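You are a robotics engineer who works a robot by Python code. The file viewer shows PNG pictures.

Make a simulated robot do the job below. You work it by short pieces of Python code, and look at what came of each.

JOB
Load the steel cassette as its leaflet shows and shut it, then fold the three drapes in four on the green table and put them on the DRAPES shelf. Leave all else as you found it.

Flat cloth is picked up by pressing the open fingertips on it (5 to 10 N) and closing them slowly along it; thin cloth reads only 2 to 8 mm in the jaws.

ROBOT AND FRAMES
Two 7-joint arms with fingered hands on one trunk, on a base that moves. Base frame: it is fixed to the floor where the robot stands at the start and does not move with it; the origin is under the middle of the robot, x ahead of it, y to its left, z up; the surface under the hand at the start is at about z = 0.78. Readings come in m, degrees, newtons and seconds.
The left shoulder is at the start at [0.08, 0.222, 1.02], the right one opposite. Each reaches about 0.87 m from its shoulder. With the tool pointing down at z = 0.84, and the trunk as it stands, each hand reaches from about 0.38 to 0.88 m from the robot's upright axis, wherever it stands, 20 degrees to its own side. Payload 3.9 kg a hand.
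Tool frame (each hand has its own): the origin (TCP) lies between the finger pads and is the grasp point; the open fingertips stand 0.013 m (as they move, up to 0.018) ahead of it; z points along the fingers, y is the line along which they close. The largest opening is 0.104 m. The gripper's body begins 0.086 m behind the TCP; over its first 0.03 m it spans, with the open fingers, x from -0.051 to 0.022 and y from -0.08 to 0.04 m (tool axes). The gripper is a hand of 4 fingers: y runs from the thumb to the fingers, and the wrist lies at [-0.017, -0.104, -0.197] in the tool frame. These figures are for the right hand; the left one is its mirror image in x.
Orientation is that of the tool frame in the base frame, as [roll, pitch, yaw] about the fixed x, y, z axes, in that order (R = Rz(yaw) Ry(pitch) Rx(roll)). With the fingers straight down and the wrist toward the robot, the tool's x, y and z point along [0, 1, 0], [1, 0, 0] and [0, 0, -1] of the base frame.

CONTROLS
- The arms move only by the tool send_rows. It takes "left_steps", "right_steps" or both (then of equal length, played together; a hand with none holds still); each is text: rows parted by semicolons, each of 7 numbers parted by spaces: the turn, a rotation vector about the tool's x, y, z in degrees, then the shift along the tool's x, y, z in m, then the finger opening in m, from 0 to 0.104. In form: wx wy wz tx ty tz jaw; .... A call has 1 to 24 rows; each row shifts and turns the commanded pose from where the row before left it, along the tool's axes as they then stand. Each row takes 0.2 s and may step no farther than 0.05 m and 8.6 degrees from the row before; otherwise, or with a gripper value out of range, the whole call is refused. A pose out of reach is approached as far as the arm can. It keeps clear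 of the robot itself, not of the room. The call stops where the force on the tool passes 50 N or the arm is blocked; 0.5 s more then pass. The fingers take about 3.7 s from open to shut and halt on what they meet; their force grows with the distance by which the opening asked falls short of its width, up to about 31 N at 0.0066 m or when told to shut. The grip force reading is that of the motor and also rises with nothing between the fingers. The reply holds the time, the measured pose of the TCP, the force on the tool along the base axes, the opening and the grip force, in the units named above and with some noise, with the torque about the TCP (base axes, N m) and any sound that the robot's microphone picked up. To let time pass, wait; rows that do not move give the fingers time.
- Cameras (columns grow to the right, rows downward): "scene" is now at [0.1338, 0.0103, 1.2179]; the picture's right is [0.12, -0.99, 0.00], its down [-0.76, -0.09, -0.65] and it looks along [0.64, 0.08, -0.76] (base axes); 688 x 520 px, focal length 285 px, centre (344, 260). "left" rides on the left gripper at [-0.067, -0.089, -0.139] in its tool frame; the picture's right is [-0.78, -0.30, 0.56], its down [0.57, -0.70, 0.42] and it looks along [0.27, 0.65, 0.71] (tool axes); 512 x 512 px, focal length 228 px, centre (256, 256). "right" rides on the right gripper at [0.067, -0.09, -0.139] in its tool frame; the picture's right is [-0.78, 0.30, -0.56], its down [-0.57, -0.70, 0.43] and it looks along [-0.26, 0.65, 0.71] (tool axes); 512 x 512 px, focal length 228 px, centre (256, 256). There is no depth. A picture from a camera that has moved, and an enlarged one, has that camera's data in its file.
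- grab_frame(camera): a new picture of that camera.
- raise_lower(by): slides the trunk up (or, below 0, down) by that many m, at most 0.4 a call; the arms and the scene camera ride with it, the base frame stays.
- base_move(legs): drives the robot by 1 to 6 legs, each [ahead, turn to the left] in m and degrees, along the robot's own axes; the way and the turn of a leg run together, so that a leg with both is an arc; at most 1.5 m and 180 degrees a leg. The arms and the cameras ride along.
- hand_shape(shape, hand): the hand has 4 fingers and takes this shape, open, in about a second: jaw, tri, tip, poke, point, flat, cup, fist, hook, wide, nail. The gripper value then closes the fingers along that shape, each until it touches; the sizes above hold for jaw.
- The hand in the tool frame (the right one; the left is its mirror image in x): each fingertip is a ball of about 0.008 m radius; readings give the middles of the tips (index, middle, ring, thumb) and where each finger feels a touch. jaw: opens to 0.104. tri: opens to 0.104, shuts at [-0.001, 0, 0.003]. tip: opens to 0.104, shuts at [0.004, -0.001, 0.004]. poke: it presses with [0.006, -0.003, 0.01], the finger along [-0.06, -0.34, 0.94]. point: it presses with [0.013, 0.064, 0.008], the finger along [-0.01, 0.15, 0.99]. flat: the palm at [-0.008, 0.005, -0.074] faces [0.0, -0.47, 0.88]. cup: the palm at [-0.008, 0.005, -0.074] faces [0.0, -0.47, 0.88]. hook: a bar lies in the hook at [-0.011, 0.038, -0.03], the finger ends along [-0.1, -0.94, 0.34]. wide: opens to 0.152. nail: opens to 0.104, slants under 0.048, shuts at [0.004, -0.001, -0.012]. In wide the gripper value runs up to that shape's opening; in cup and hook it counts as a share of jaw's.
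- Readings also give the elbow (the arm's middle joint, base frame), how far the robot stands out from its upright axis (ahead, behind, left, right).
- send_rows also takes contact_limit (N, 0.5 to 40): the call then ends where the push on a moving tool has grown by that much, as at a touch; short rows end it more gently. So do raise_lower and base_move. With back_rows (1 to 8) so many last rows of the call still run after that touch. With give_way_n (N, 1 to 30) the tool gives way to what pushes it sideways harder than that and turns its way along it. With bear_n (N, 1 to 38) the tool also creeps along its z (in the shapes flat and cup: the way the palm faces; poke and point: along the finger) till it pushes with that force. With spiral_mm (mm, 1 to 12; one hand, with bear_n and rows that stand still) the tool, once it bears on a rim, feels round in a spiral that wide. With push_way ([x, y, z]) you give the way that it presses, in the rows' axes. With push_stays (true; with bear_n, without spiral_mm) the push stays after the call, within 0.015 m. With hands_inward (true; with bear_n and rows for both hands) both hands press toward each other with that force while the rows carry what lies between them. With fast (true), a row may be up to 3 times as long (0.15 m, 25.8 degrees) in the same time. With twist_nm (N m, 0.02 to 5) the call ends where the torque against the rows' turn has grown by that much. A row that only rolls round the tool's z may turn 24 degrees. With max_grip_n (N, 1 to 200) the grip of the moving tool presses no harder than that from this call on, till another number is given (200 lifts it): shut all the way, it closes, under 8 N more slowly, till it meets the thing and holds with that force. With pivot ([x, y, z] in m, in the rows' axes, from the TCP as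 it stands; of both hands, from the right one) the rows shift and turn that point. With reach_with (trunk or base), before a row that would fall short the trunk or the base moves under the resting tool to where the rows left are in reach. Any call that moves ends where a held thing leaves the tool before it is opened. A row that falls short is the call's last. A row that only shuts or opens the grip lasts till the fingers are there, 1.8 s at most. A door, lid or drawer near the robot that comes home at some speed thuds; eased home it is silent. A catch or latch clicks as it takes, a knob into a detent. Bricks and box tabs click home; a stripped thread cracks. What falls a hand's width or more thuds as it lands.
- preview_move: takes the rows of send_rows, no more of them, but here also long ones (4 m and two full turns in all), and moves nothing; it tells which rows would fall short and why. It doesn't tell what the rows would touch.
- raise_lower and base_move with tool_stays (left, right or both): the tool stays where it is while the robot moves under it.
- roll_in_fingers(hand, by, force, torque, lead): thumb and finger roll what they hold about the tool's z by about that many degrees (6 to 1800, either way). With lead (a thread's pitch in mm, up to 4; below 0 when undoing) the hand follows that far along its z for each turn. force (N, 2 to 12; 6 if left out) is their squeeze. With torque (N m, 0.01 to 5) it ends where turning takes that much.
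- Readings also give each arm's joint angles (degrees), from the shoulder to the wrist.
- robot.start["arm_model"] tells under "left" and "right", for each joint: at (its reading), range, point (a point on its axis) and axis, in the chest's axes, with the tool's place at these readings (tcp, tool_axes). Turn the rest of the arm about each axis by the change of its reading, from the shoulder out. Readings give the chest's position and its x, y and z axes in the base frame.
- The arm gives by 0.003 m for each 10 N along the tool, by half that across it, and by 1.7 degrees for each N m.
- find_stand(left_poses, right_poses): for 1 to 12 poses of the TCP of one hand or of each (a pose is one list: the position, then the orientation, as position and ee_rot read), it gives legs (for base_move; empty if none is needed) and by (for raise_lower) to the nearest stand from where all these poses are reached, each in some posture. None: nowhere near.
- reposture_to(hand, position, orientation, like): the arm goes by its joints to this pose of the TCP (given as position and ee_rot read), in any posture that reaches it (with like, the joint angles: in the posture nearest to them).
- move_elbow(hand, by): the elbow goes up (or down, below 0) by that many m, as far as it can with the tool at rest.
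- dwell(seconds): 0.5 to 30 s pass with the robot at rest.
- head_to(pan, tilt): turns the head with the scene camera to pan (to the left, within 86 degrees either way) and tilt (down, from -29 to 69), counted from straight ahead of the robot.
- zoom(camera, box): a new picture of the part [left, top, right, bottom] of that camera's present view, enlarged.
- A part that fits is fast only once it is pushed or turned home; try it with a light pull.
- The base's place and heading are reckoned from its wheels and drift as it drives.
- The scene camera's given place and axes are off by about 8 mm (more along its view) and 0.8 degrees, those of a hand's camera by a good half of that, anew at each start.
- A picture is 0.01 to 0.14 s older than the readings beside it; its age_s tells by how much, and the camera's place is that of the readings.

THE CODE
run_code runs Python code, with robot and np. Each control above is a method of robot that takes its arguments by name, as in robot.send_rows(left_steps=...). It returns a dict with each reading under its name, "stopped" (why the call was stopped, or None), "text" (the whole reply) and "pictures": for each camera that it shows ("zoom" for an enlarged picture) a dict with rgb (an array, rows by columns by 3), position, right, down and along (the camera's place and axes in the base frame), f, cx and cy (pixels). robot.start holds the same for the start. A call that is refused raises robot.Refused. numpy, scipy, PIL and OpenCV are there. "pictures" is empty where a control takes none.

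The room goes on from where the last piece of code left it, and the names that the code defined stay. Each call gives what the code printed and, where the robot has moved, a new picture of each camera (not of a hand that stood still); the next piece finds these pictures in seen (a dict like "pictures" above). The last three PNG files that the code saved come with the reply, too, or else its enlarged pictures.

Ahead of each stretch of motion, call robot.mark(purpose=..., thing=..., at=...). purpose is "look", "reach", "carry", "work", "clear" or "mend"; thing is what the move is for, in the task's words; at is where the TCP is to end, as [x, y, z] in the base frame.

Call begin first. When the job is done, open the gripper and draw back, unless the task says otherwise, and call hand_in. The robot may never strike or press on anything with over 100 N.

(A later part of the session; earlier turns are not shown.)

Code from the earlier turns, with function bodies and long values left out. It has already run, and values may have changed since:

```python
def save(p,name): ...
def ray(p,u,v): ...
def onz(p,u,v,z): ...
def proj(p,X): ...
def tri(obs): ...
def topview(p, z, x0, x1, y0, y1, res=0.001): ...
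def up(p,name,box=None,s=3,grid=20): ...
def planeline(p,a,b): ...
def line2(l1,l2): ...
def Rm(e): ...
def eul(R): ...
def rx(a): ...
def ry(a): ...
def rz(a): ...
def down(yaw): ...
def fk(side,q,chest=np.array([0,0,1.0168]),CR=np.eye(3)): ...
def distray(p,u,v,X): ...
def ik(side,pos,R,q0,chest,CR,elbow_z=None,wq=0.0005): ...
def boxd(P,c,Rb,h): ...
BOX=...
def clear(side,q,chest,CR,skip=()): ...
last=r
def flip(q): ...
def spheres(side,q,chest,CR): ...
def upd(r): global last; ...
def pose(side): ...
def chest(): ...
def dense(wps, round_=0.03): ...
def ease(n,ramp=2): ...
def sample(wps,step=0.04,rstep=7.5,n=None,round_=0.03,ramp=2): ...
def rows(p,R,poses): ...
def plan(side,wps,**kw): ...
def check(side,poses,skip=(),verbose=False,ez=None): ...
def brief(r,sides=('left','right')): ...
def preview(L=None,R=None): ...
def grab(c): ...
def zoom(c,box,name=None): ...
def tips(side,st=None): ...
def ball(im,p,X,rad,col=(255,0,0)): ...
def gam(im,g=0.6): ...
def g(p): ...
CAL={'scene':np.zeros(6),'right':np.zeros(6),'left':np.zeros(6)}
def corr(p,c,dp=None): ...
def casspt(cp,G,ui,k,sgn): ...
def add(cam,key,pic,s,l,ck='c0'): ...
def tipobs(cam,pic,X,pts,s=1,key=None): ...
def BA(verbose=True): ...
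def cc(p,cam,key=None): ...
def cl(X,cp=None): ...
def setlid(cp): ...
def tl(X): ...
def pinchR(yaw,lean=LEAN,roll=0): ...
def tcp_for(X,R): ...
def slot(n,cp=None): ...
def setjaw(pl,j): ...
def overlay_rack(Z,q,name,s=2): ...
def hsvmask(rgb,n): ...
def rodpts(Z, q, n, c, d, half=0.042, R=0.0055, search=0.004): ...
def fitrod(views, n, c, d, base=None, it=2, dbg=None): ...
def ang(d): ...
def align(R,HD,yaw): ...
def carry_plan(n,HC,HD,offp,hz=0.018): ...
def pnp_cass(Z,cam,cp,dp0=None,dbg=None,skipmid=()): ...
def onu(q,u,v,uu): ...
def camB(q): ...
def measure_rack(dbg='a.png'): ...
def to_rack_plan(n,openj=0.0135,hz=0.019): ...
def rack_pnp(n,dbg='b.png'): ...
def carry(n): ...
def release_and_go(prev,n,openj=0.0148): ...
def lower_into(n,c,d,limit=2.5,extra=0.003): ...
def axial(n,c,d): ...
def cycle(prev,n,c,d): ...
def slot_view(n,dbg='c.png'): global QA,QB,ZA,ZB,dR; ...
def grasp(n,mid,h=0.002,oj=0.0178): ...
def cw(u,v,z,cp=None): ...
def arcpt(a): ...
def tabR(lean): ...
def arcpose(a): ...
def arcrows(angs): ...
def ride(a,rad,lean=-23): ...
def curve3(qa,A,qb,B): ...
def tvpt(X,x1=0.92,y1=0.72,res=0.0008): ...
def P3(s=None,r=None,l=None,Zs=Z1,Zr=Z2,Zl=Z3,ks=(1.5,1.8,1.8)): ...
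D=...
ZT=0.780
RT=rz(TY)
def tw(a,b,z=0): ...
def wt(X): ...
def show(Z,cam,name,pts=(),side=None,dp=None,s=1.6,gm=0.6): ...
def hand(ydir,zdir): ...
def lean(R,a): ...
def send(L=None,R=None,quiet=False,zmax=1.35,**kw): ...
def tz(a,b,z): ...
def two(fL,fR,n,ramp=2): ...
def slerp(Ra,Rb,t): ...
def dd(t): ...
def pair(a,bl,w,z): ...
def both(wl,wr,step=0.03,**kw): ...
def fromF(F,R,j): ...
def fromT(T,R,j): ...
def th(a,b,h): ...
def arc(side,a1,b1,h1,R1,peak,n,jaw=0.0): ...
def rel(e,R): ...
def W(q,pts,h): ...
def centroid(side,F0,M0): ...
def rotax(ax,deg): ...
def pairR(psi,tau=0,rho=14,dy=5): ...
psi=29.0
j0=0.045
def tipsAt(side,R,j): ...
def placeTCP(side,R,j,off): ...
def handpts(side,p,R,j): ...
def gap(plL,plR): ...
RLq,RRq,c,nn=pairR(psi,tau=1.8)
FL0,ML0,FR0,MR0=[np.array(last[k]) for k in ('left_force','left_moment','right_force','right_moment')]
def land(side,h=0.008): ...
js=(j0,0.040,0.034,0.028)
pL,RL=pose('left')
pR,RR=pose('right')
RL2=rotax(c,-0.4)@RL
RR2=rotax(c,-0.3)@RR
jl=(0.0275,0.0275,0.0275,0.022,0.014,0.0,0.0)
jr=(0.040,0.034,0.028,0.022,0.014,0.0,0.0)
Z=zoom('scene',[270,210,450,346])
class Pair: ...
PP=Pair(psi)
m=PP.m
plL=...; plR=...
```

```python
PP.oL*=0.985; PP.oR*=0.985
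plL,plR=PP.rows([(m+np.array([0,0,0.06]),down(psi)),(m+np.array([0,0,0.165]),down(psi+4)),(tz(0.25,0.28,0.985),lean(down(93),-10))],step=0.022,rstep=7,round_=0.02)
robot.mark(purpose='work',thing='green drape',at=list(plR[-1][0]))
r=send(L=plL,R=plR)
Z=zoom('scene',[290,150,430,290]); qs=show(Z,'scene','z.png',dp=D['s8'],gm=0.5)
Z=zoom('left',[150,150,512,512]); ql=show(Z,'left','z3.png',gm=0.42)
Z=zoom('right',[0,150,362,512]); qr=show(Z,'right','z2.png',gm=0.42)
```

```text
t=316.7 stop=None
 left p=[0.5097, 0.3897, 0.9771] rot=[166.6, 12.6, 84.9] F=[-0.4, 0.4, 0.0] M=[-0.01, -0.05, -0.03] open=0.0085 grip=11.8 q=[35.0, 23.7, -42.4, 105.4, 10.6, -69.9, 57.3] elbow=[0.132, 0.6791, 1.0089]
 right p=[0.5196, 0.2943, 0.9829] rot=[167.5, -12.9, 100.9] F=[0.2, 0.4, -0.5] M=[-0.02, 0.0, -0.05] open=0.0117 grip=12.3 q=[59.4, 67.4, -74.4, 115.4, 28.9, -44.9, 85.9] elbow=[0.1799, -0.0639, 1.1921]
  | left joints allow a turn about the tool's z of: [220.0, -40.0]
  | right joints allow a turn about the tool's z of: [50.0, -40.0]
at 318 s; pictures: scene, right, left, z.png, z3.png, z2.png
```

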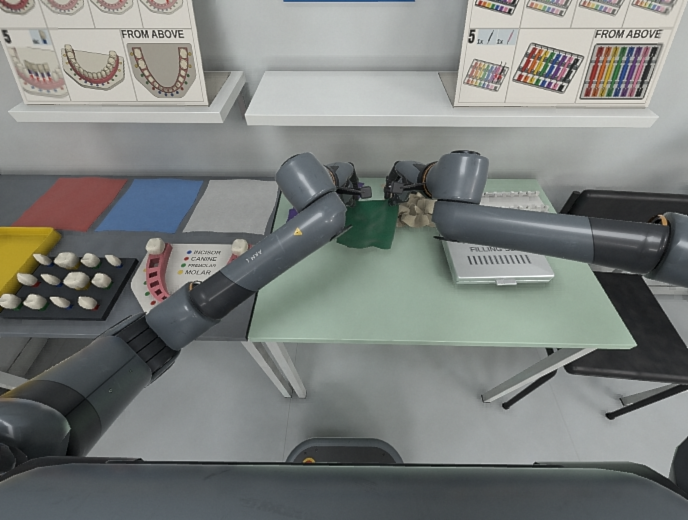

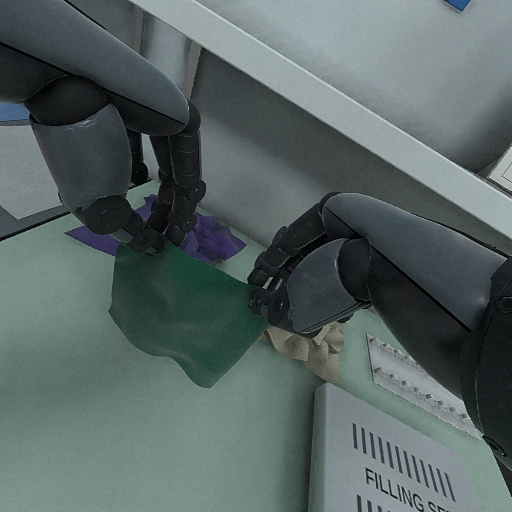

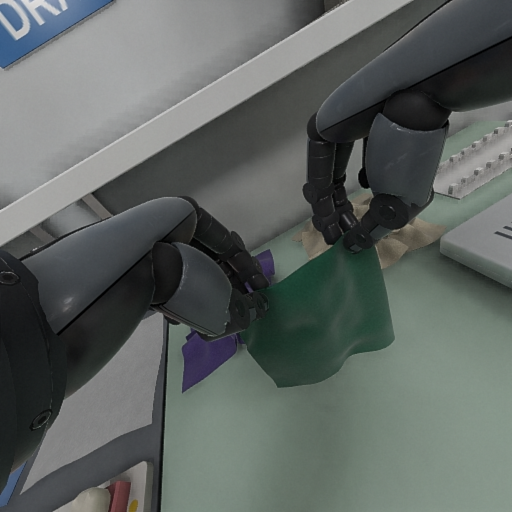

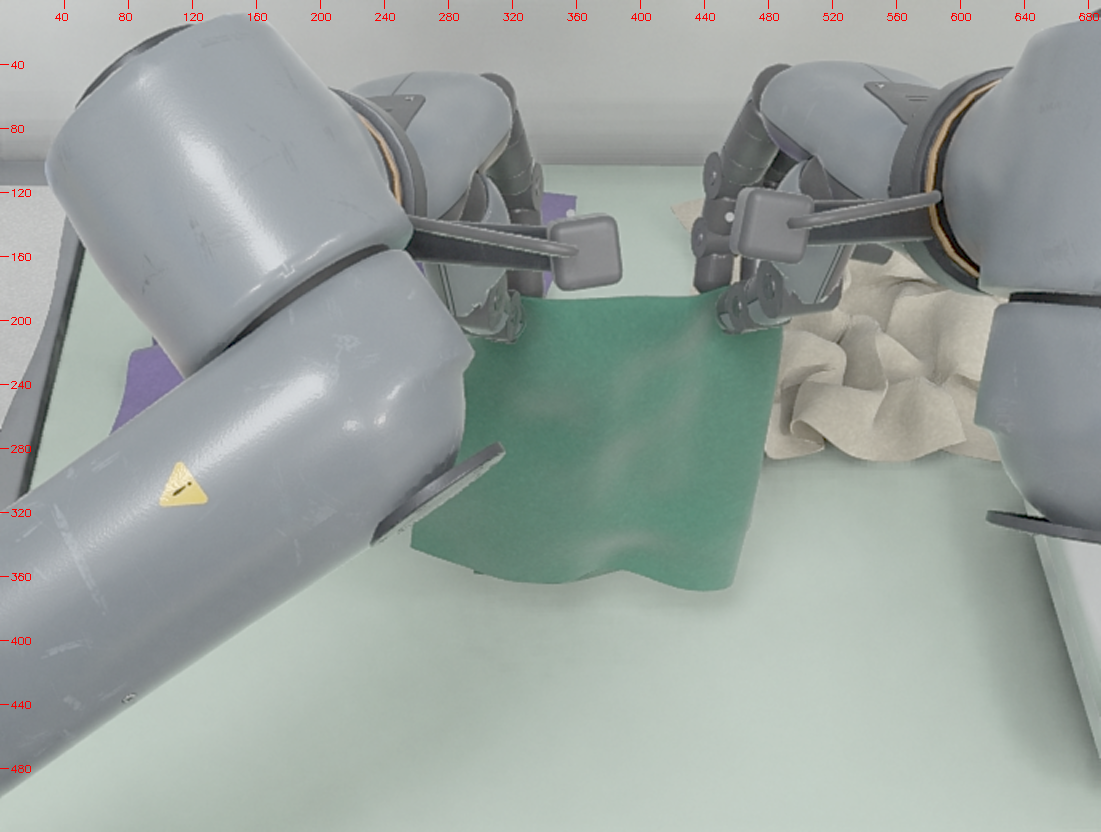

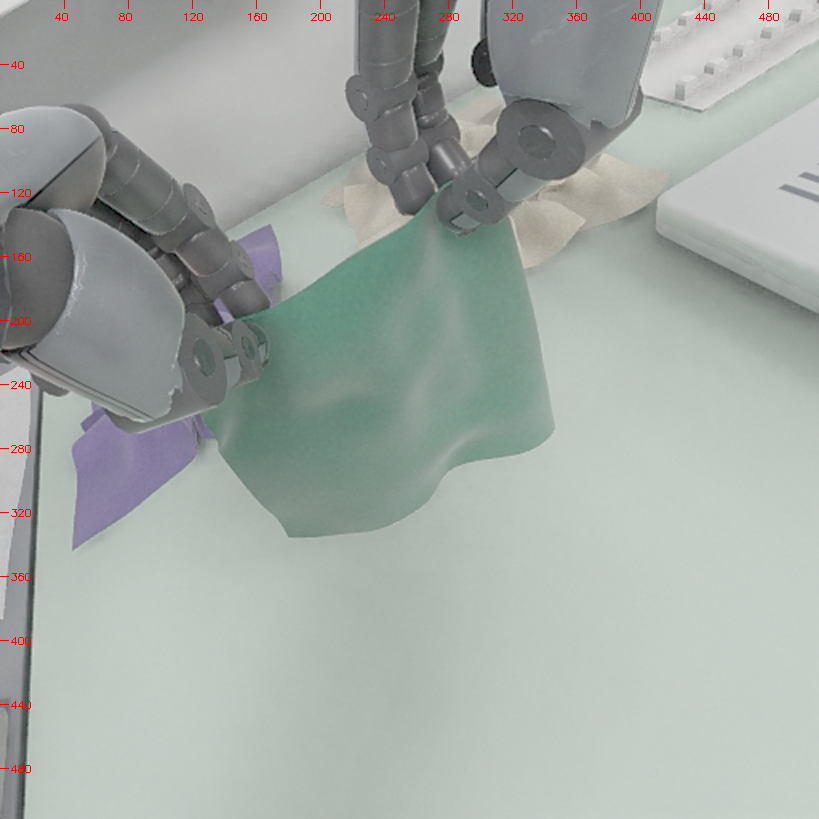

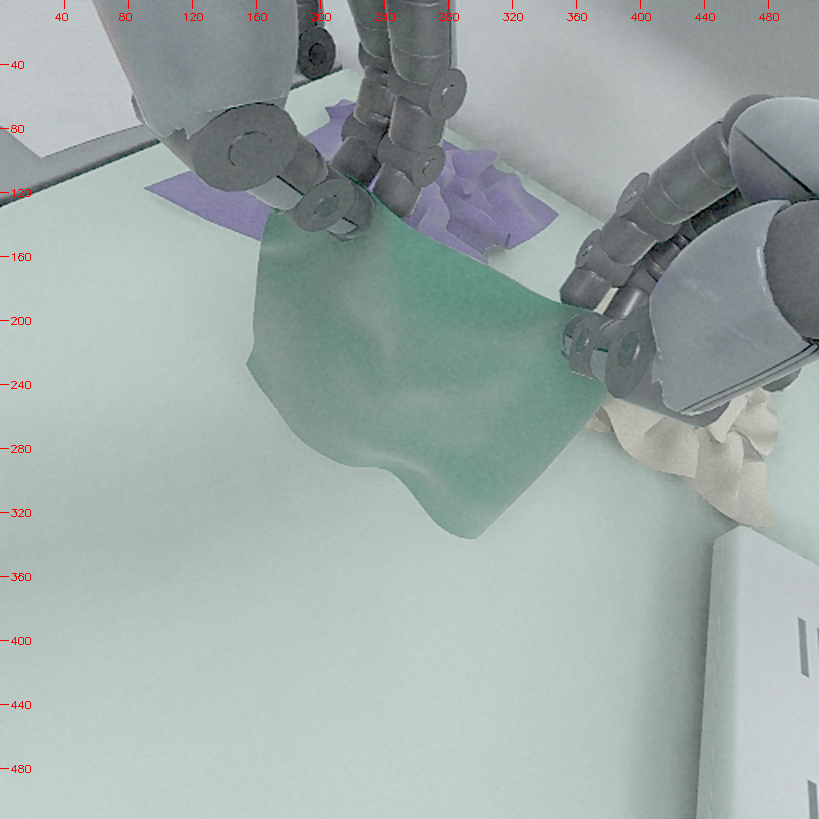

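```python
plL,plR=PP.rows([(tz(0.24,0.28,ZT+0.162),lean(down(93),-16)),(tz(0.16,0.28,ZT+0.10),lean(down(93),-28)),(tz(0.085,0.28,ZT+0.028),lean(down(93),-38))],step=0.024,rstep=7,round_=0.02)
print(len(plL)); wl=check('left',plL); wr=check('right',plR); preview(L=plL,R=plR)
for sd,pl in (('left',plL),('right',plR)):
    P,rr=handpts(sd,*pl[-1]); print(sd,(P[:,2]-rr-ZT).min().round(3))
```

```text
13
end q [ -4.  28. -55.  97. -82. -37. 114.] {'table': (0.035, 'hand', 12), 'shelf': (0.102, 'hand', 0), 'shelf2': (0.235, 'hand', 0), 'wall': (0.316, 'hand', 0), 'cass': (0.275, 'hand', 9), 'model': (0.127, 'fore', 2), 'leaflet': (0.275, 'hand', 0)}
end q [ 15.  59. -76. 108. -68. -53. 130.] {'table': (0.046, 'hand', 12), 'shelf': (0.096, 'hand', 0), 'shelf2': (0.368, 'hand', 0), 'wall': (0.312, 'hand', 0), 'cass': (0.145, 'hand', 10), 'model': (0.32, 'cam', 9), 'leaflet': (0.161, 'hand', 0)}
every row is in reach
left fingertips at the last pose, as now bent (base frame): [[0.353, 0.373, 0.808], [0.355, 0.392, 0.805], [0.307, 0.426, 0.843], [0.342, 0.381, 0.8]]
right fingertips at the last pose, as now bent (base frame): [[0.359, 0.295, 0.818], [0.364, 0.277, 0.818], [0.317, 0.239, 0.854], [0.347, 0.286, 0.809]]
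left 0.006
right 0.016
at 321 s; pictures: scene
```

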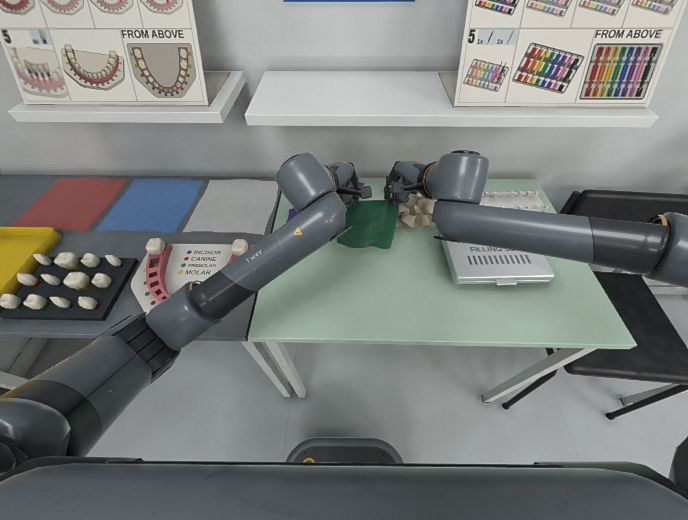

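```python
plL,plR=PP.rows([(tz(0.24,0.28,ZT+0.162),lean(down(93),-15)),(tz(0.16,0.28,ZT+0.10),lean(down(93),-24)),(tz(0.085,0.28,ZT+0.026),lean(down(93),-30))],step=0.024,rstep=7,round_=0.02)
for sd,pl in (('left',plL),('right',plR)):
    P,rr=handpts(sd,*pl[-1]); print(sd,(P[:,2]-rr-ZT).min().round(3))
robot.mark(purpose='work',thing='green drape',at=list(plR[-1][0]))
r=send(L=plL,R=plR)
Z=zoom('scene',[300,230,430,330]); qs=show(Z,'scene','z.png',dp=D['s8'],gm=0.5)
Z=zoom('left',[120,90,420,390]); ql=show(Z,'left','z3.png',gm=0.42)
Z=zoom('right',[80,90,380,390]); qr=show(Z,'right','z2.png',gm=0.42)
```

```text
left 0.005
right 0.014
t=324.4 stop=None
 left p=[0.3445, 0.382, 0.8017] rot=[146.4, 10.0, 81.0] F=[-0.3, 0.2, 0.4] M=[0.06, -0.01, 0.01] open=0.0085 grip=11.8 q=[-6.0, 25.5, -53.6, 102.3, -63.6, -36.6, 94.8] elbow=[-0.0799, 0.6919, 0.9439]
 right p=[0.3516, 0.285, 0.8101] rot=[147.2, -8.4, 105.2] F=[0.2, 0.8, -0.4] M=[-0.02, -0.03, -0.11] open=0.0117 grip=12.0 q=[15.3, 60.7, -74.3, 112.4, -56.7, -48.2, 123.1] elbow=[0.054, -0.085, 1.0591]
  | left joints allow a turn about the tool's z of: [300.0, -40.0]
  | right joints allow a turn about the tool's z of: [50.0, -140.0]
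at 326 s; pictures: scene, right, left, z.png, z3.png, z2.png
```

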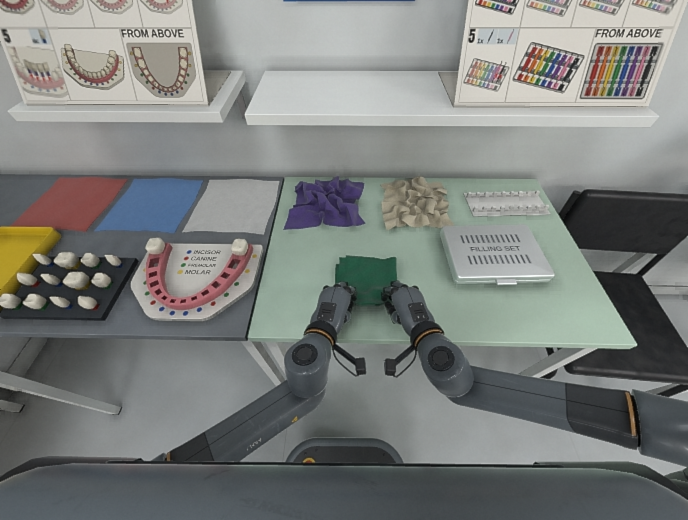

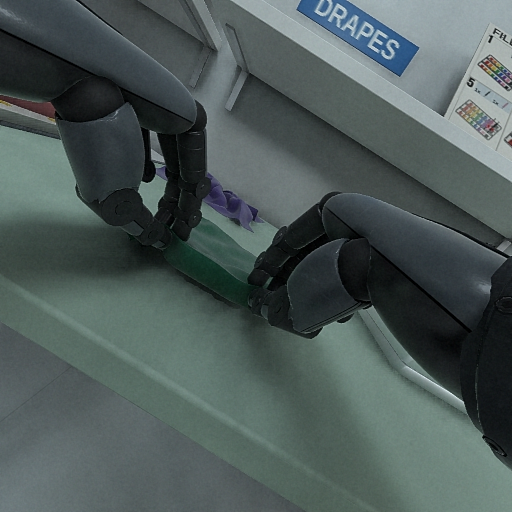

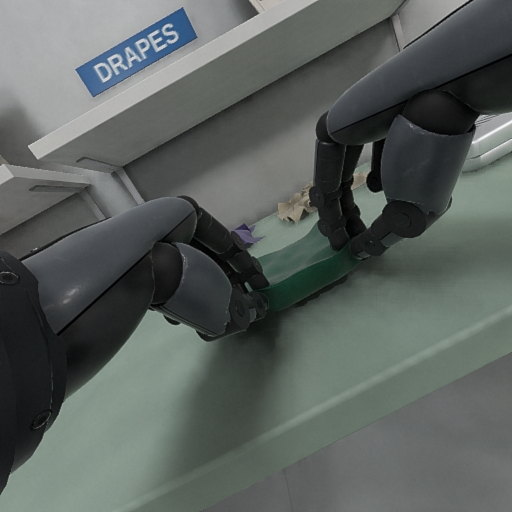

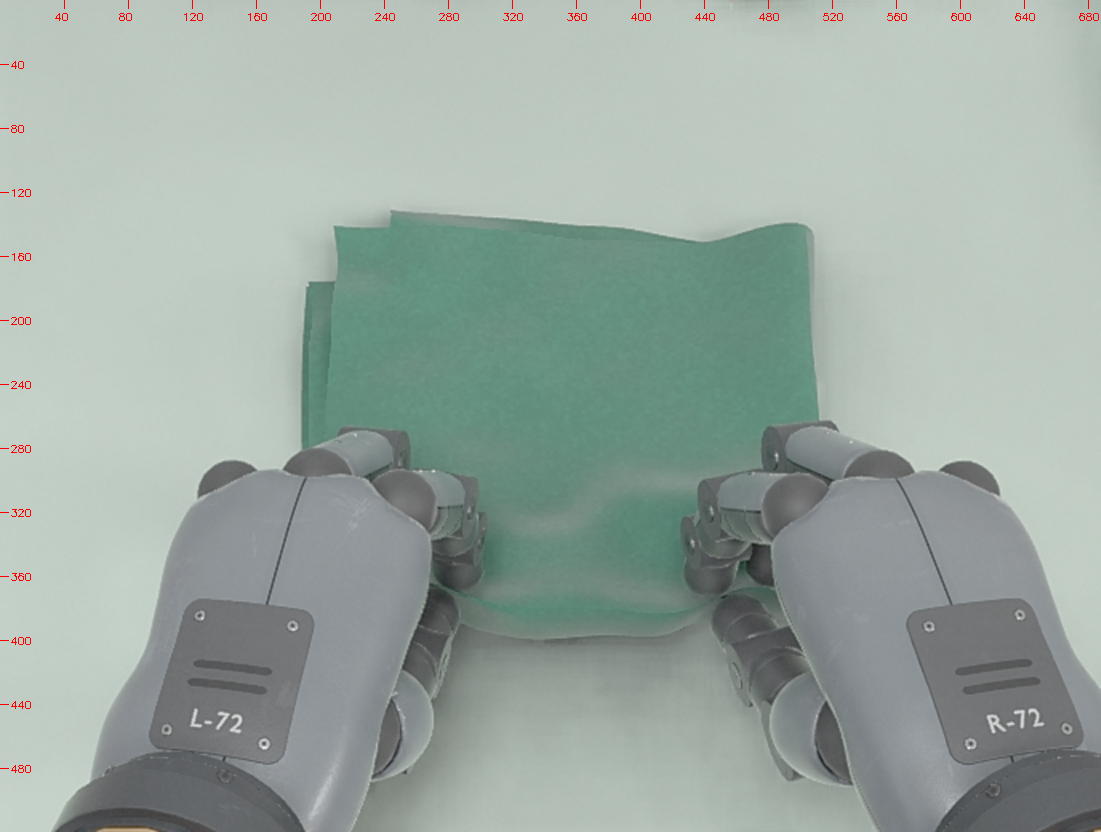

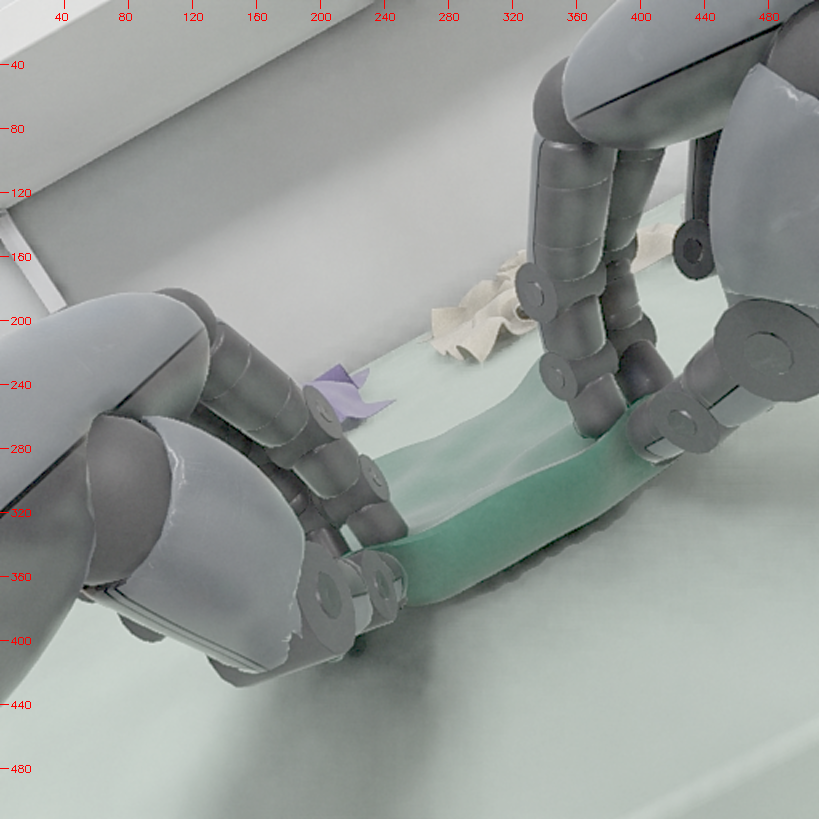

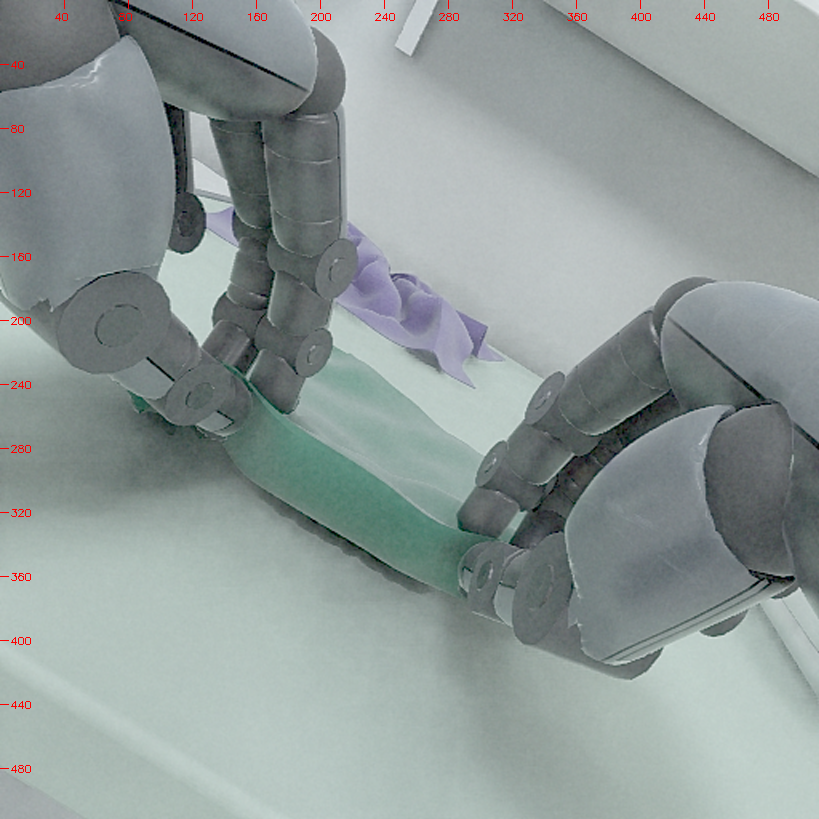

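```python
print(W(qs,[(209,141),(508,142),(192,176),(245,131),(350,385)],0.012))
Z=zoom('scene',[225,50,485,140]); q1=show(Z,'scene','z.png',dp=D['s8'],gm=0.9)
Z=zoom('scene',[230,330,430,480]); q2=show(Z,'scene','z2.png',dp=D['s8'],gm=0.7)
print(BOX)
```

```text
[[0.232, 0.206], [0.233, 0.365], [0.208, 0.197], [0.239, 0.225], [0.087, 0.276]]
{'table': (array([0.5486, 0.6247, 0.76  ]), array([[ 0.9986, -0.0523,  0.    ],
       [ 0.0523,  0.9986,  0.    ],
       [ 0.    ,  0.    ,  1.    ]]), array([0.3 , 0.9 , 0.02])), 'shelf': (array([0.7669, 0.1855, 1.1   ]), array([[ 0.9986, -0.0523,  0.    ],
       [ 0.0523,  0.9986,  0.    ],
       [ 0.    ,  0.    ,  1.    ]]), array([0.115, 0.46 , 0.016])), 'shelf2': (array([0.725 , 0.9844, 1.1   ]), array([[ 0.9986, -0.0523,  0.    ],
       [ 0.0523,  0.9986,  0.    ],
       [ 0.    ,  0.    ,  1.    ]]), array([0.115, 0.32 , 0.016])), 'wall': (array([0.958 , 0.6462, 1.08  ]), array([[ 0.9986, -0.0523,  0.    ],
       [ 0.0523,  0.9986,  0.    ],
       [ 0.    ,  0.    ,  1.    ]]), array([0.1, 2. , 1. ])), 'cass': (array([ 0.531, -0.007,  0.797]), array([[ 0.9954, -0.0958,  0.    ],
       [ 0.0958,  0.9954,  0.    ],
       [ 0.    ,  0.    ,  1.    ]]), array([0.094, 0.126, 0.017])), 'model': (array([0.39, 0.78, 0.8 ]), array([[ 0.9986, -0.0523,  0.    ],
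       [ 0.0523,  0.9986,  0.    ],
       [ 0.    ,  0.    ,  1.    ]]), array([0.13 , 0.14 , 0.045])), 'leaflet': (array([ 0.7839, -0.0439,  1.25  ]), array([[ 0.9986, -0.0523,  0.    ],
       [ 0.0523,  0.9986,  0.    ],
       [ 0.    ,  0.    ,  1.    ]]), array([0.1 , 0.21, 0.14]))}
at 330 s; pictures: z.png, z2.png
```

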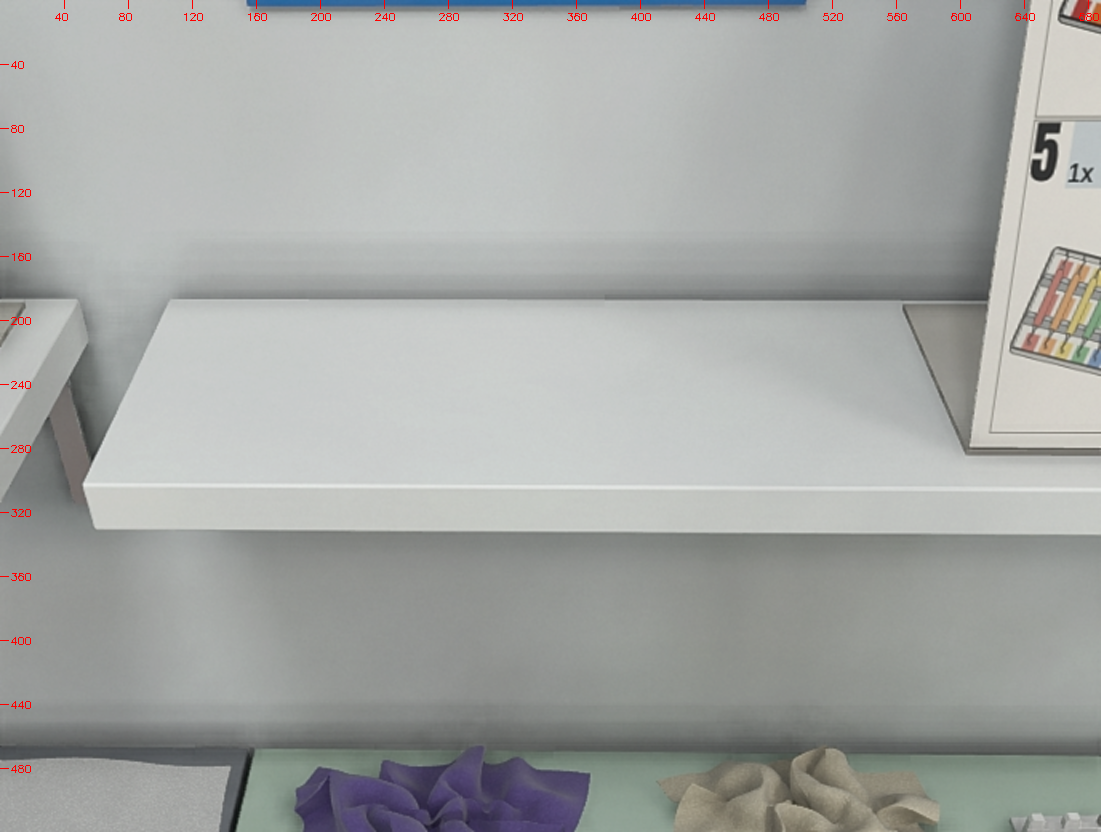

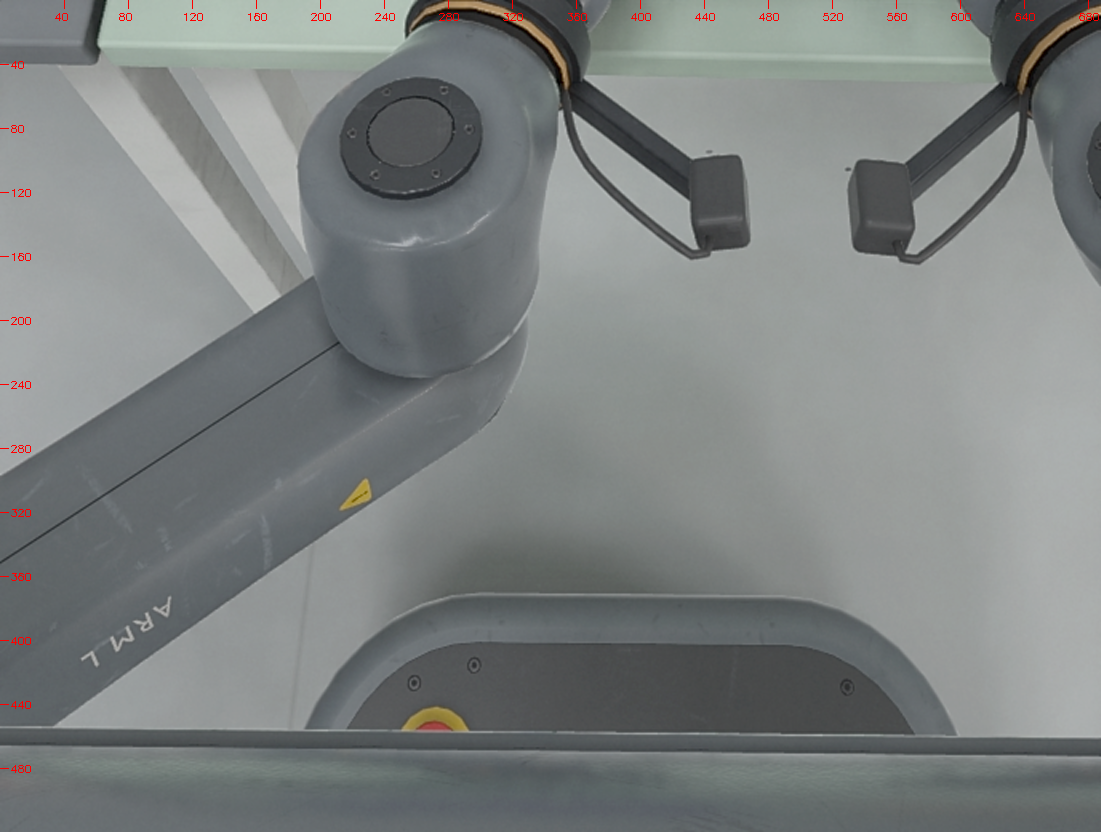

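```python
ZS=1.112
print('shelf',[wt(onz(q1,*uv,ZS)).round(3).tolist()[:2] for uv in [(53,302),(107,187),(604,283),(564,190),(600,306)]])
print('base',[wt(onz(q2,*uv,z)).round(3).tolist()[:2] for z in (0.2,0.3) for uv in [(390,372),(192,455),(597,459)]])
qq=cc(seen['scene'],'scene','s8'); print('leg',wt(onz(qq,303,396,0)).round(3))
print(wt(np.array([-0.1124,0.3631,0])))
def reach_test(b,a,z,ln,dx):
    ch,CR=chest(); ch=ch+RT@np.array([dx,0,0]); F=lean(down(93),ln); m=tz(a,b,z); out=[]
    for sd,o,Rr in (('left',PP.oL,PP.RL),('right',PP.oR,PP.RR)):
        q=np.array(last[sd+'_joint angles'],float); p0,R0=pose(sd); p0=p0+RT@np.array([dx,0,0])
        for t in np.linspace(0,1,12): q,e,a_=ik(sd,p0+(m+F@o-p0)*t,slerp(R0,F@Rr,t),q,ch,CR)
        out.append((round(e,3),q.round(0).tolist()))
    return out
for b in (0.08,0.24):
  for dx in (0,0.06,0.1):
    for ln in (-40,-60): print(b,dx,ln,reach_test(b,0.57,1.29,ln,dx))
```

```text
shelf [[0.38, 0.001], [0.62, 0.002], [0.415, 0.464], [0.613, 0.466], [0.376, 0.452]]
base [[-0.142, 0.22], [-0.217, 0.02], [-0.213, 0.431], [-0.151, 0.221], [-0.22, 0.037], [-0.217, 0.414]]
leg [ 0.035  0.03  -0.78 ]
[-0.3738  0.2266 -0.78  ]
0.08 0 -40 [(np.float64(0.02), [95.0, 29.0, -66.0, 21.0, 91.0, -17.0, 3.0]), (np.float64(0.059), [108.0, 5.0, -147.0, 18.0, 78.0, -7.0, 97.0])]
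0.08 0 -60 [(np.float64(0.009), [92.0, 28.0, -92.0, 21.0, 90.0, 13.0, 24.0]), (np.float64(0.053), [103.0, 6.0, -147.0, 12.0, 8.0, -13.0, 158.0])]
0.08 0.06 -40 [(np.float64(0.0), [80.0, 42.0, -48.0, 54.0, 55.0, -28.0, 28.0]), (np.float64(0.01), [111.0, 4.0, -132.0, 21.0, 89.0, -15.0, 74.0])]
0.08 0.06 -60 [(np.float64(0.0), [67.0, 36.0, -36.0, 50.0, -9.0, -2.0, 72.0]), (np.float64(0.0), [97.0, 6.0, -91.0, 11.0, -25.0, -13.0, 133.0])]
0.08 0.1 -40 [(np.float64(0.0), [72.0, 49.0, -44.0, 71.0, 45.0, -33.0, 39.0]), (np.float64(0.0), [96.0, 16.0, -66.0, 43.0, 28.0, -37.0, 67.0])]
0.08 0.1 -60 [(np.float64(0.0), [60.0, 43.0, -36.0, 67.0, -7.0, -10.0, 74.0]), (np.float64(0.0), [86.0, 18.0, -64.0, 47.0, -20.0, -31.0, 97.0])]
0.24 0 -40 [(np.float64(0.027), [105.0, 14.0, -136.0, 20.0, 89.0, -2.0, 75.0]), (np.float64(0.024), [104.0, 19.0, -110.0, 21.0, 89.0, -10.0, 46.0])]
0.24 0 -60 [(np.float64(0.019), [95.0, 10.0, -19.0, 12.0, 95.0, 0.0, -53.0]), (np.float64(0.011), [96.0, 7.0, 14.0, 11.0, 39.0, -4.0, -36.0])]
0.24 0.06 -40 [(np.float64(0.0), [84.0, 21.0, -42.0, 44.0, 28.0, -32.0, 43.0]), (np.float64(0.0), [94.0, 35.0, -75.0, 50.0, 45.0, -26.0, 58.0])]
0.24 0.06 -60 [(np.float64(0.0), [72.0, 14.0, -25.0, 41.0, -32.0, -10.0, 75.0]), (np.float64(0.0), [79.0, 33.0, -57.0, 49.0, -25.0, -15.0, 100.0])]
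0.24 0.1 -40 [(np.float64(0.0), [76.0, 26.0, -38.0, 63.0, 22.0, -41.0, 48.0]), (np.float64(0.0), [89.0, 44.0, -70.0, 68.0, 35.0, -33.0, 66.0])]
0.24 0.1 -60 [(np.float64(0.0), [65.0, 22.0, -33.0, 61.0, -21.0, -21.0, 73.0]), (np.float64(0.0), [76.0, 42.0, -60.0, 67.0, -17.0, -25.0, 96.0])]
at 330 s; pictures: none, as the robot has not moved
```

```python
e2=wt(onz(qq,207,104,ZS)); print(e2)
BOX['leaflet2']=(tz(0.52,e2[1]-0.22,1.30),RT,np.array([0.105,0.22,0.19]))
BOX['leaflet']=(tz(0.52,0.464+0.21,1.30),RT,np.array([0.105,0.21,0.19]))
BOX['shelf']=(tz(0.5,0.445,1.099),RT,np.array([0.121,0.445,0.014]))
plL,plR=PP.rows([(tz(0.13,0.275,ZT+0.10),lean(down(93),-30)),(tz(0.2,0.25,ZT+0.21),lean(down(93),-33)),(tz(0.27,0.13,1.24),lean(down(93),-42)),(tz(0.32,0.10,1.32),lean(down(93),-48))],step=0.035,rstep=7,round_=0.04)
print(len(plL)); wl=check('left',plL); wr=check('right',plR); preview(L=plL,R=plR)
```

```text
[ 0.4271 -0.0983  0.332 ]
20
end q [ 47.  54. -21. 112.  25. -48.  50.] {'table': (0.045, 'hand', 0), 'shelf': (0.128, 'hand', 10), 'shelf2': (0.176, 'hand', 13), 'wall': (0.275, 'hand', 19), 'cass': (0.275, 'hand', 0), 'model': (0.146, 'fore', 6), 'leaflet': (0.337, 'hand', 7), 'leaflet2': (0.135, 'hand', 19)}
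end q [ 84.  38. -60.  97.  11. -63.  79.] {'table': (0.054, 'hand', 0), 'shelf': (0.129, 'hand', 10), 'shelf2': (0.279, 'hand', 14), 'wall': (0.276, 'hand', 19), 'cass': (0.144, 'hand', 0), 'model': (0.323, 'cam', 1), 'leaflet': (0.234, 'hand', 8), 'leaflet2': (0.256, 'hand', 19)}
every row is in reach
left fingertips at the last pose, as now bent (base frame): [[0.576, 0.567, 1.321], [0.578, 0.586, 1.319], [0.525, 0.62, 1.347], [0.566, 0.575, 1.311]]
right fingertips at the last pose, as now bent (base frame): [[0.58, 0.489, 1.333], [0.585, 0.471, 1.333], [0.532, 0.433, 1.361], [0.569, 0.479, 1.322]]
at 333 s; pictures: scene
```

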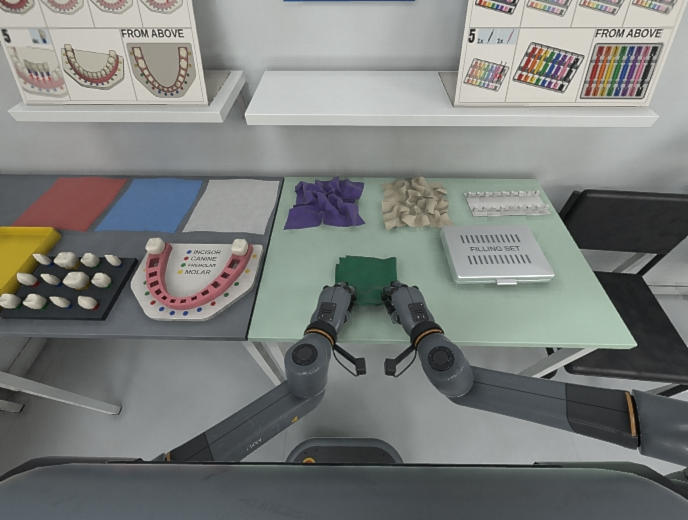

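```python
robot.mark(purpose='carry',thing='green drape',at=list(tz(0.42,0.14,ZS+0.026)))
r=send(L=plL,R=plR)
if not r['stopped']:
    r=upd(robot.base_move(legs=[[0.09,0]])); brief(r); print([l for l in r['text'].split('\n') if 'robot x' in l or 'chest pos' in l])
Zs=grab('scene'); qs=show(Zs,'scene','z.png',dp=D['s8'],gm=0.8)
```

```text
t=337.5 stop=None
 left p=[0.5696, 0.5764, 1.3154] rot=[127.9, 7.1, 78.5] F=[-0.7, -0.7, 0.5] M=[0.1, 0.02, 0.12] open=0.0083 grip=11.7 q=[46.2, 52.5, -19.5, 112.2, 24.4, -49.0, 49.5] elbow=[0.1381, 0.796, 1.128]
 right p=[0.5734, 0.4791, 1.3259] rot=[129.4, -3.2, 106.7] F=[0.1, 1.4, -0.6] M=[0.01, -0.06, -0.23] open=0.0117 grip=12.4 q=[83.1, 37.2, -59.4, 97.0, 9.9, -63.7, 78.5] elbow=[0.2709, 0.0909, 1.2368]
  | left joints allow a turn about the tool's z of: [40.0, -30.0]
  | right joints allow a turn about the tool's z of: [40.0, -60.0]
t=339.3 stop=None
 left p=[0.6603, 0.5825, 1.314] rot=[127.9, 7.1, 78.5] F=[-0.4, -1.2, 0.9] M=[0.14, 0.06, 0.21] open=0.0083 grip=12.4 q=[46.2, 52.5, -19.6, 112.2, 24.3, -49.0, 49.5] elbow=[0.2271, 0.801, 1.1279]
 right p=[0.664, 0.4853, 1.3244] rot=[129.4, -3.3, 106.8] F=[0.5, 1.3, -0.8] M=[0.02, -0.07, -0.18] open=0.0117 grip=11.6 q=[83.0, 37.2, -59.4, 97.0, 9.8, -63.7, 78.5] elbow=[0.3609, 0.0969, 1.2371]
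['robot x, y, heading: [-0.0239, 0.372, 2.9]', 'chest position: [-0.025, 0.3696, 1.2157]']
at 339 s; pictures: scene, right, left, z.png
```

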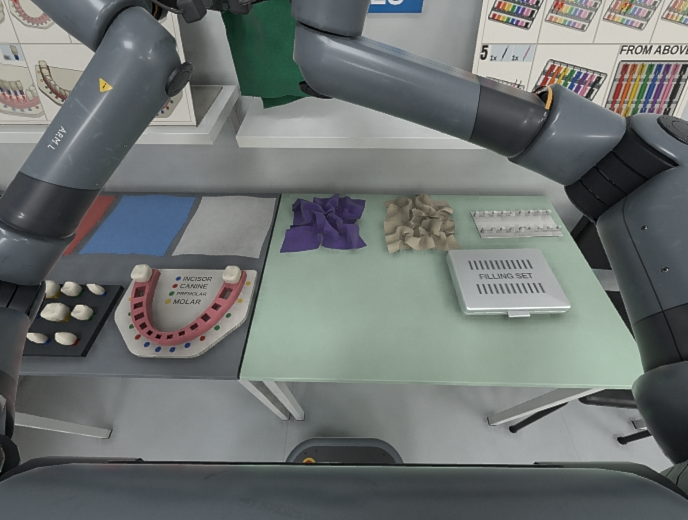

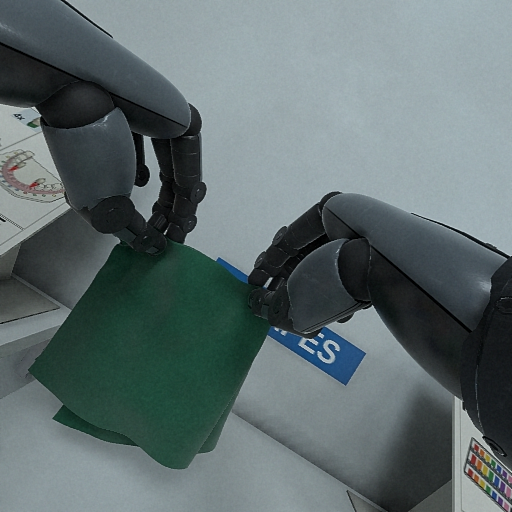

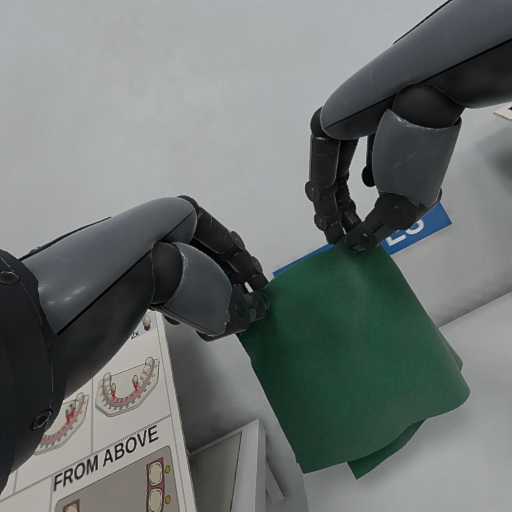

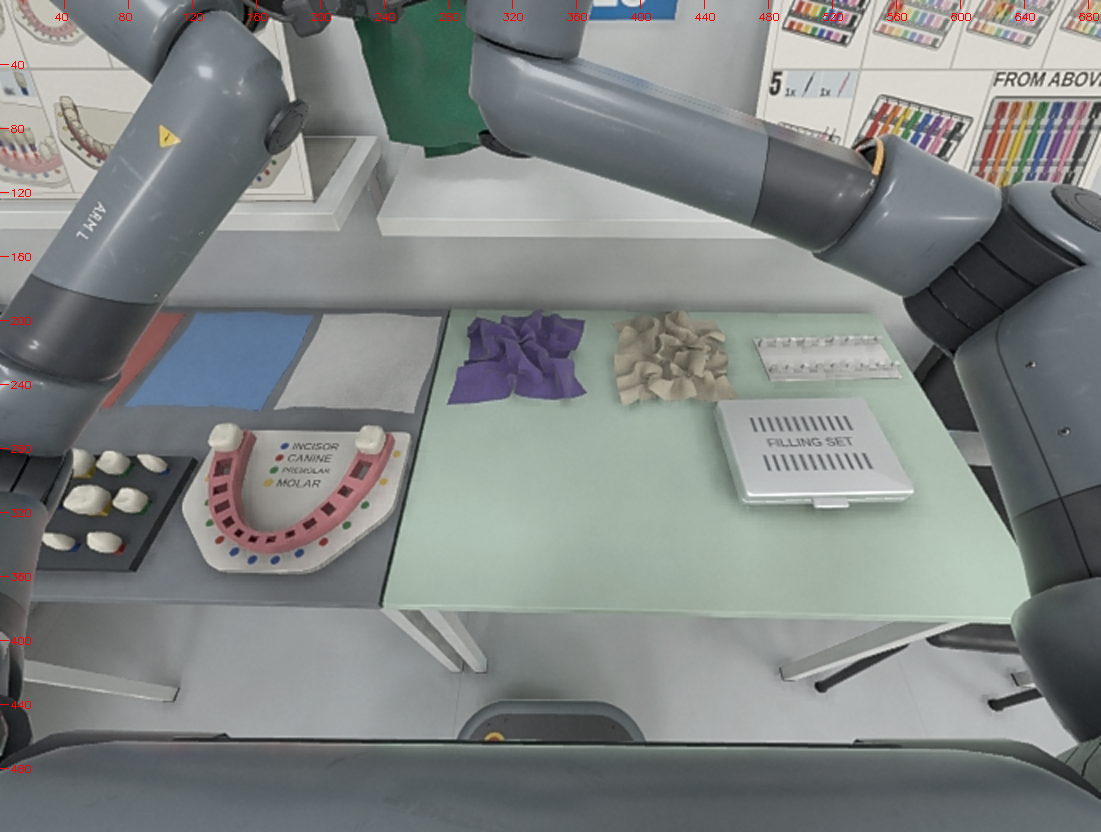

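```python
print('table',W(qs,[(241,378),(282,194),(500,384.5)],0),'shelf',wt(onz(qs,236.5,136,ZS)).round(3),wt(onz(qs,420,138.5,ZS)).round(3))
qL=corr(seen['left'],CAL['left']); qR=corr(seen['right'],CAL['right'])
for a,b in [((303,473),(28,371)),((356,479),(53,418)),((468,396),(180,468))]:
    X,e=tri([(qL,*a),(qR,*b)]); print(wt(X).round(3),X[2].round(3),e)
print(wt(PP.now()[0]))
def shelfrows(b,bend=None):
    bend=b if bend is None else bend
    return PP.rows([(tz(0.53,b,ZS+0.195),lean(down(93),-48)),(tz(0.565,b,ZS+0.178),lean(down(93),-48)),(tz(0.55,b,ZS+0.15),lean(down(93),-47)),(tz(0.49,(b+bend)/2,ZS+0.095),lean(down(93),-43)),(tz(0.42,bend,ZS+0.032),lean(down(93),-38))],step=0.026,rstep=7,round_=0.015)
plL,plR=shelfrows(0.09)
print(len(plL)); wl=check('left',plL); wr=check('right',plR); preview(L=plL,R=plR)
for sd,pl in (('left',plL),('right',plR)):
    P,rr=handpts(sd,*pl[-1]); k=np.array([wt(x)[0]>0.36 for x in P]); print(sd,(P[:,2]-rr-ZS)[k].min().round(3))
```

```text
table [[-0.0, 0.002], [0.6, 0.001], [-0.005, 0.552]] shelf [0.38  0.001 0.332] [0.374 0.37  0.332]
[0.448 0.008 0.366] 1.146 [0.0005, 0.0005]
[0.454 0.049 0.334] 1.114 [0.0004, 0.0004]
[0.444 0.175 0.365] 1.145 [0.0011, 0.0011]
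[0.4087 0.0966 0.5392]
16
end q [ 31.  47. -24. 110.  18. -42.  49.] {'table': (0.223, 'elbow', 15), 'shelf': (0.038, 'hand', 15), 'shelf2': (0.049, 'hand', 15), 'wall': (0.036, 'hand', 6), 'cass': (0.56, 'cam', 15), 'model': (0.164, 'elbow', 15), 'leaflet': (0.382, 'cam', 6), 'leaflet2': (0.037, 'neck', 6)}
end q [ 69.  33. -65.  94.   2. -60.  85.] {'table': (0.314, 'elbow', 15), 'shelf': (0.049, 'hand', 15), 'shelf2': (0.171, 'hand', 15), 'wall': (0.038, 'hand', 6), 'cass': (0.287, 'elbow', 15), 'model': (0.358, 'cap', 15), 'leaflet': (0.187, 'fore', 7), 'leaflet2': (0.193, 'cam', 6)}
every row is in reach
left fingertips at the last pose, as now bent (base frame): [[0.676, 0.58, 1.145], [0.678, 0.598, 1.142], [0.631, 0.633, 1.18], [0.665, 0.588, 1.137]]
right fingertips at the last pose, as now bent (base frame): [[0.682, 0.503, 1.156], [0.688, 0.485, 1.155], [0.64, 0.447, 1.192], [0.67, 0.493, 1.147]]
left 0.01
right 0.02
at 343 s; pictures: scene, right, left
```

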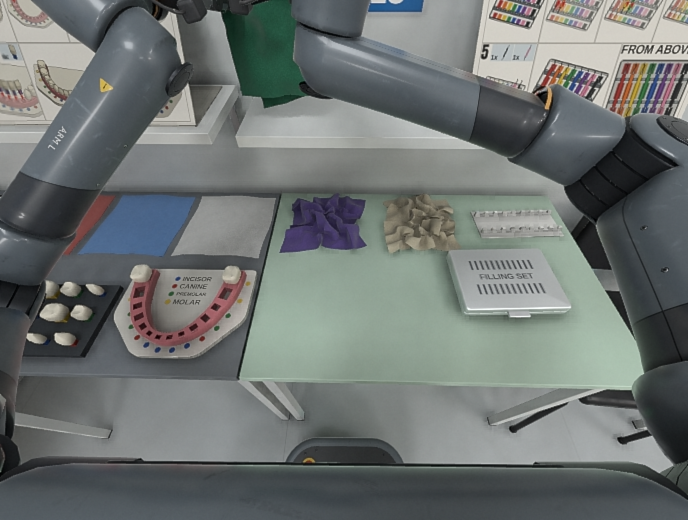

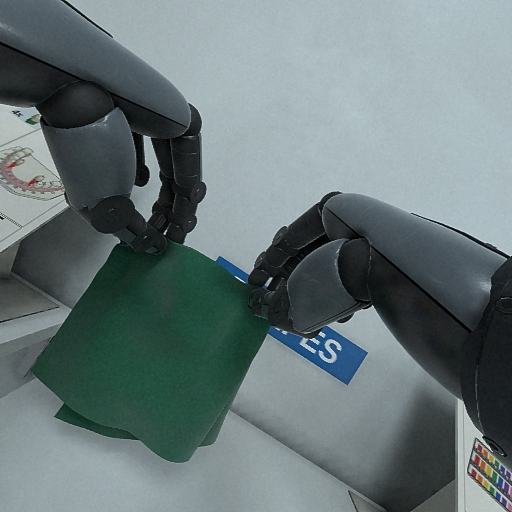

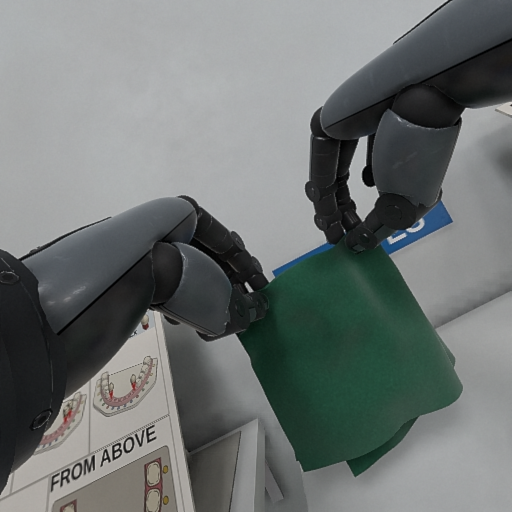

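```python
robot.mark(purpose='carry',thing='green drape',at=list(plR[-1][0]))
r=send(L=plL,R=plR)
Z=zoom('scene',[215,50,355,156]); qs=show(Z,'scene','z.png',dp=D['s8'],gm=0.6)
Z=zoom('left',[120,90,420,390]); ql=show(Z,'left','z3.png',gm=0.5)
Z=zoom('right',[80,90,380,390]); qr=show(Z,'right','z2.png',gm=0.5)
```

```text
t=346.4 stop=None
 left p=[0.669, 0.5883, 1.1401] rot=[137.5, 9.1, 79.6] F=[-0.6, -0.4, 0.4] M=[0.1, -0.01, 0.09] open=0.0083 grip=11.8 q=[31.1, 47.4, -23.7, 109.8, 17.3, -41.5, 49.5] elbow=[0.185, 0.794, 1.0628]
 right p=[0.6747, 0.4928, 1.1496] rot=[139.1, -5.8, 105.7] F=[0.1, 1.3, -0.3] M=[-0.03, -0.03, -0.2] open=0.0117 grip=11.8 q=[69.6, 32.6, -65.5, 93.8, 1.7, -59.8, 85.5] elbow=[0.3511, 0.097, 1.1589]
  | left joints allow a turn about the tool's z of: [30.0, -30.0]
  | right joints allow a turn about the tool's z of: [40.0, -150.0]
at 348 s; pictures: scene, right, left, z.png, z3.png, z2.png
```

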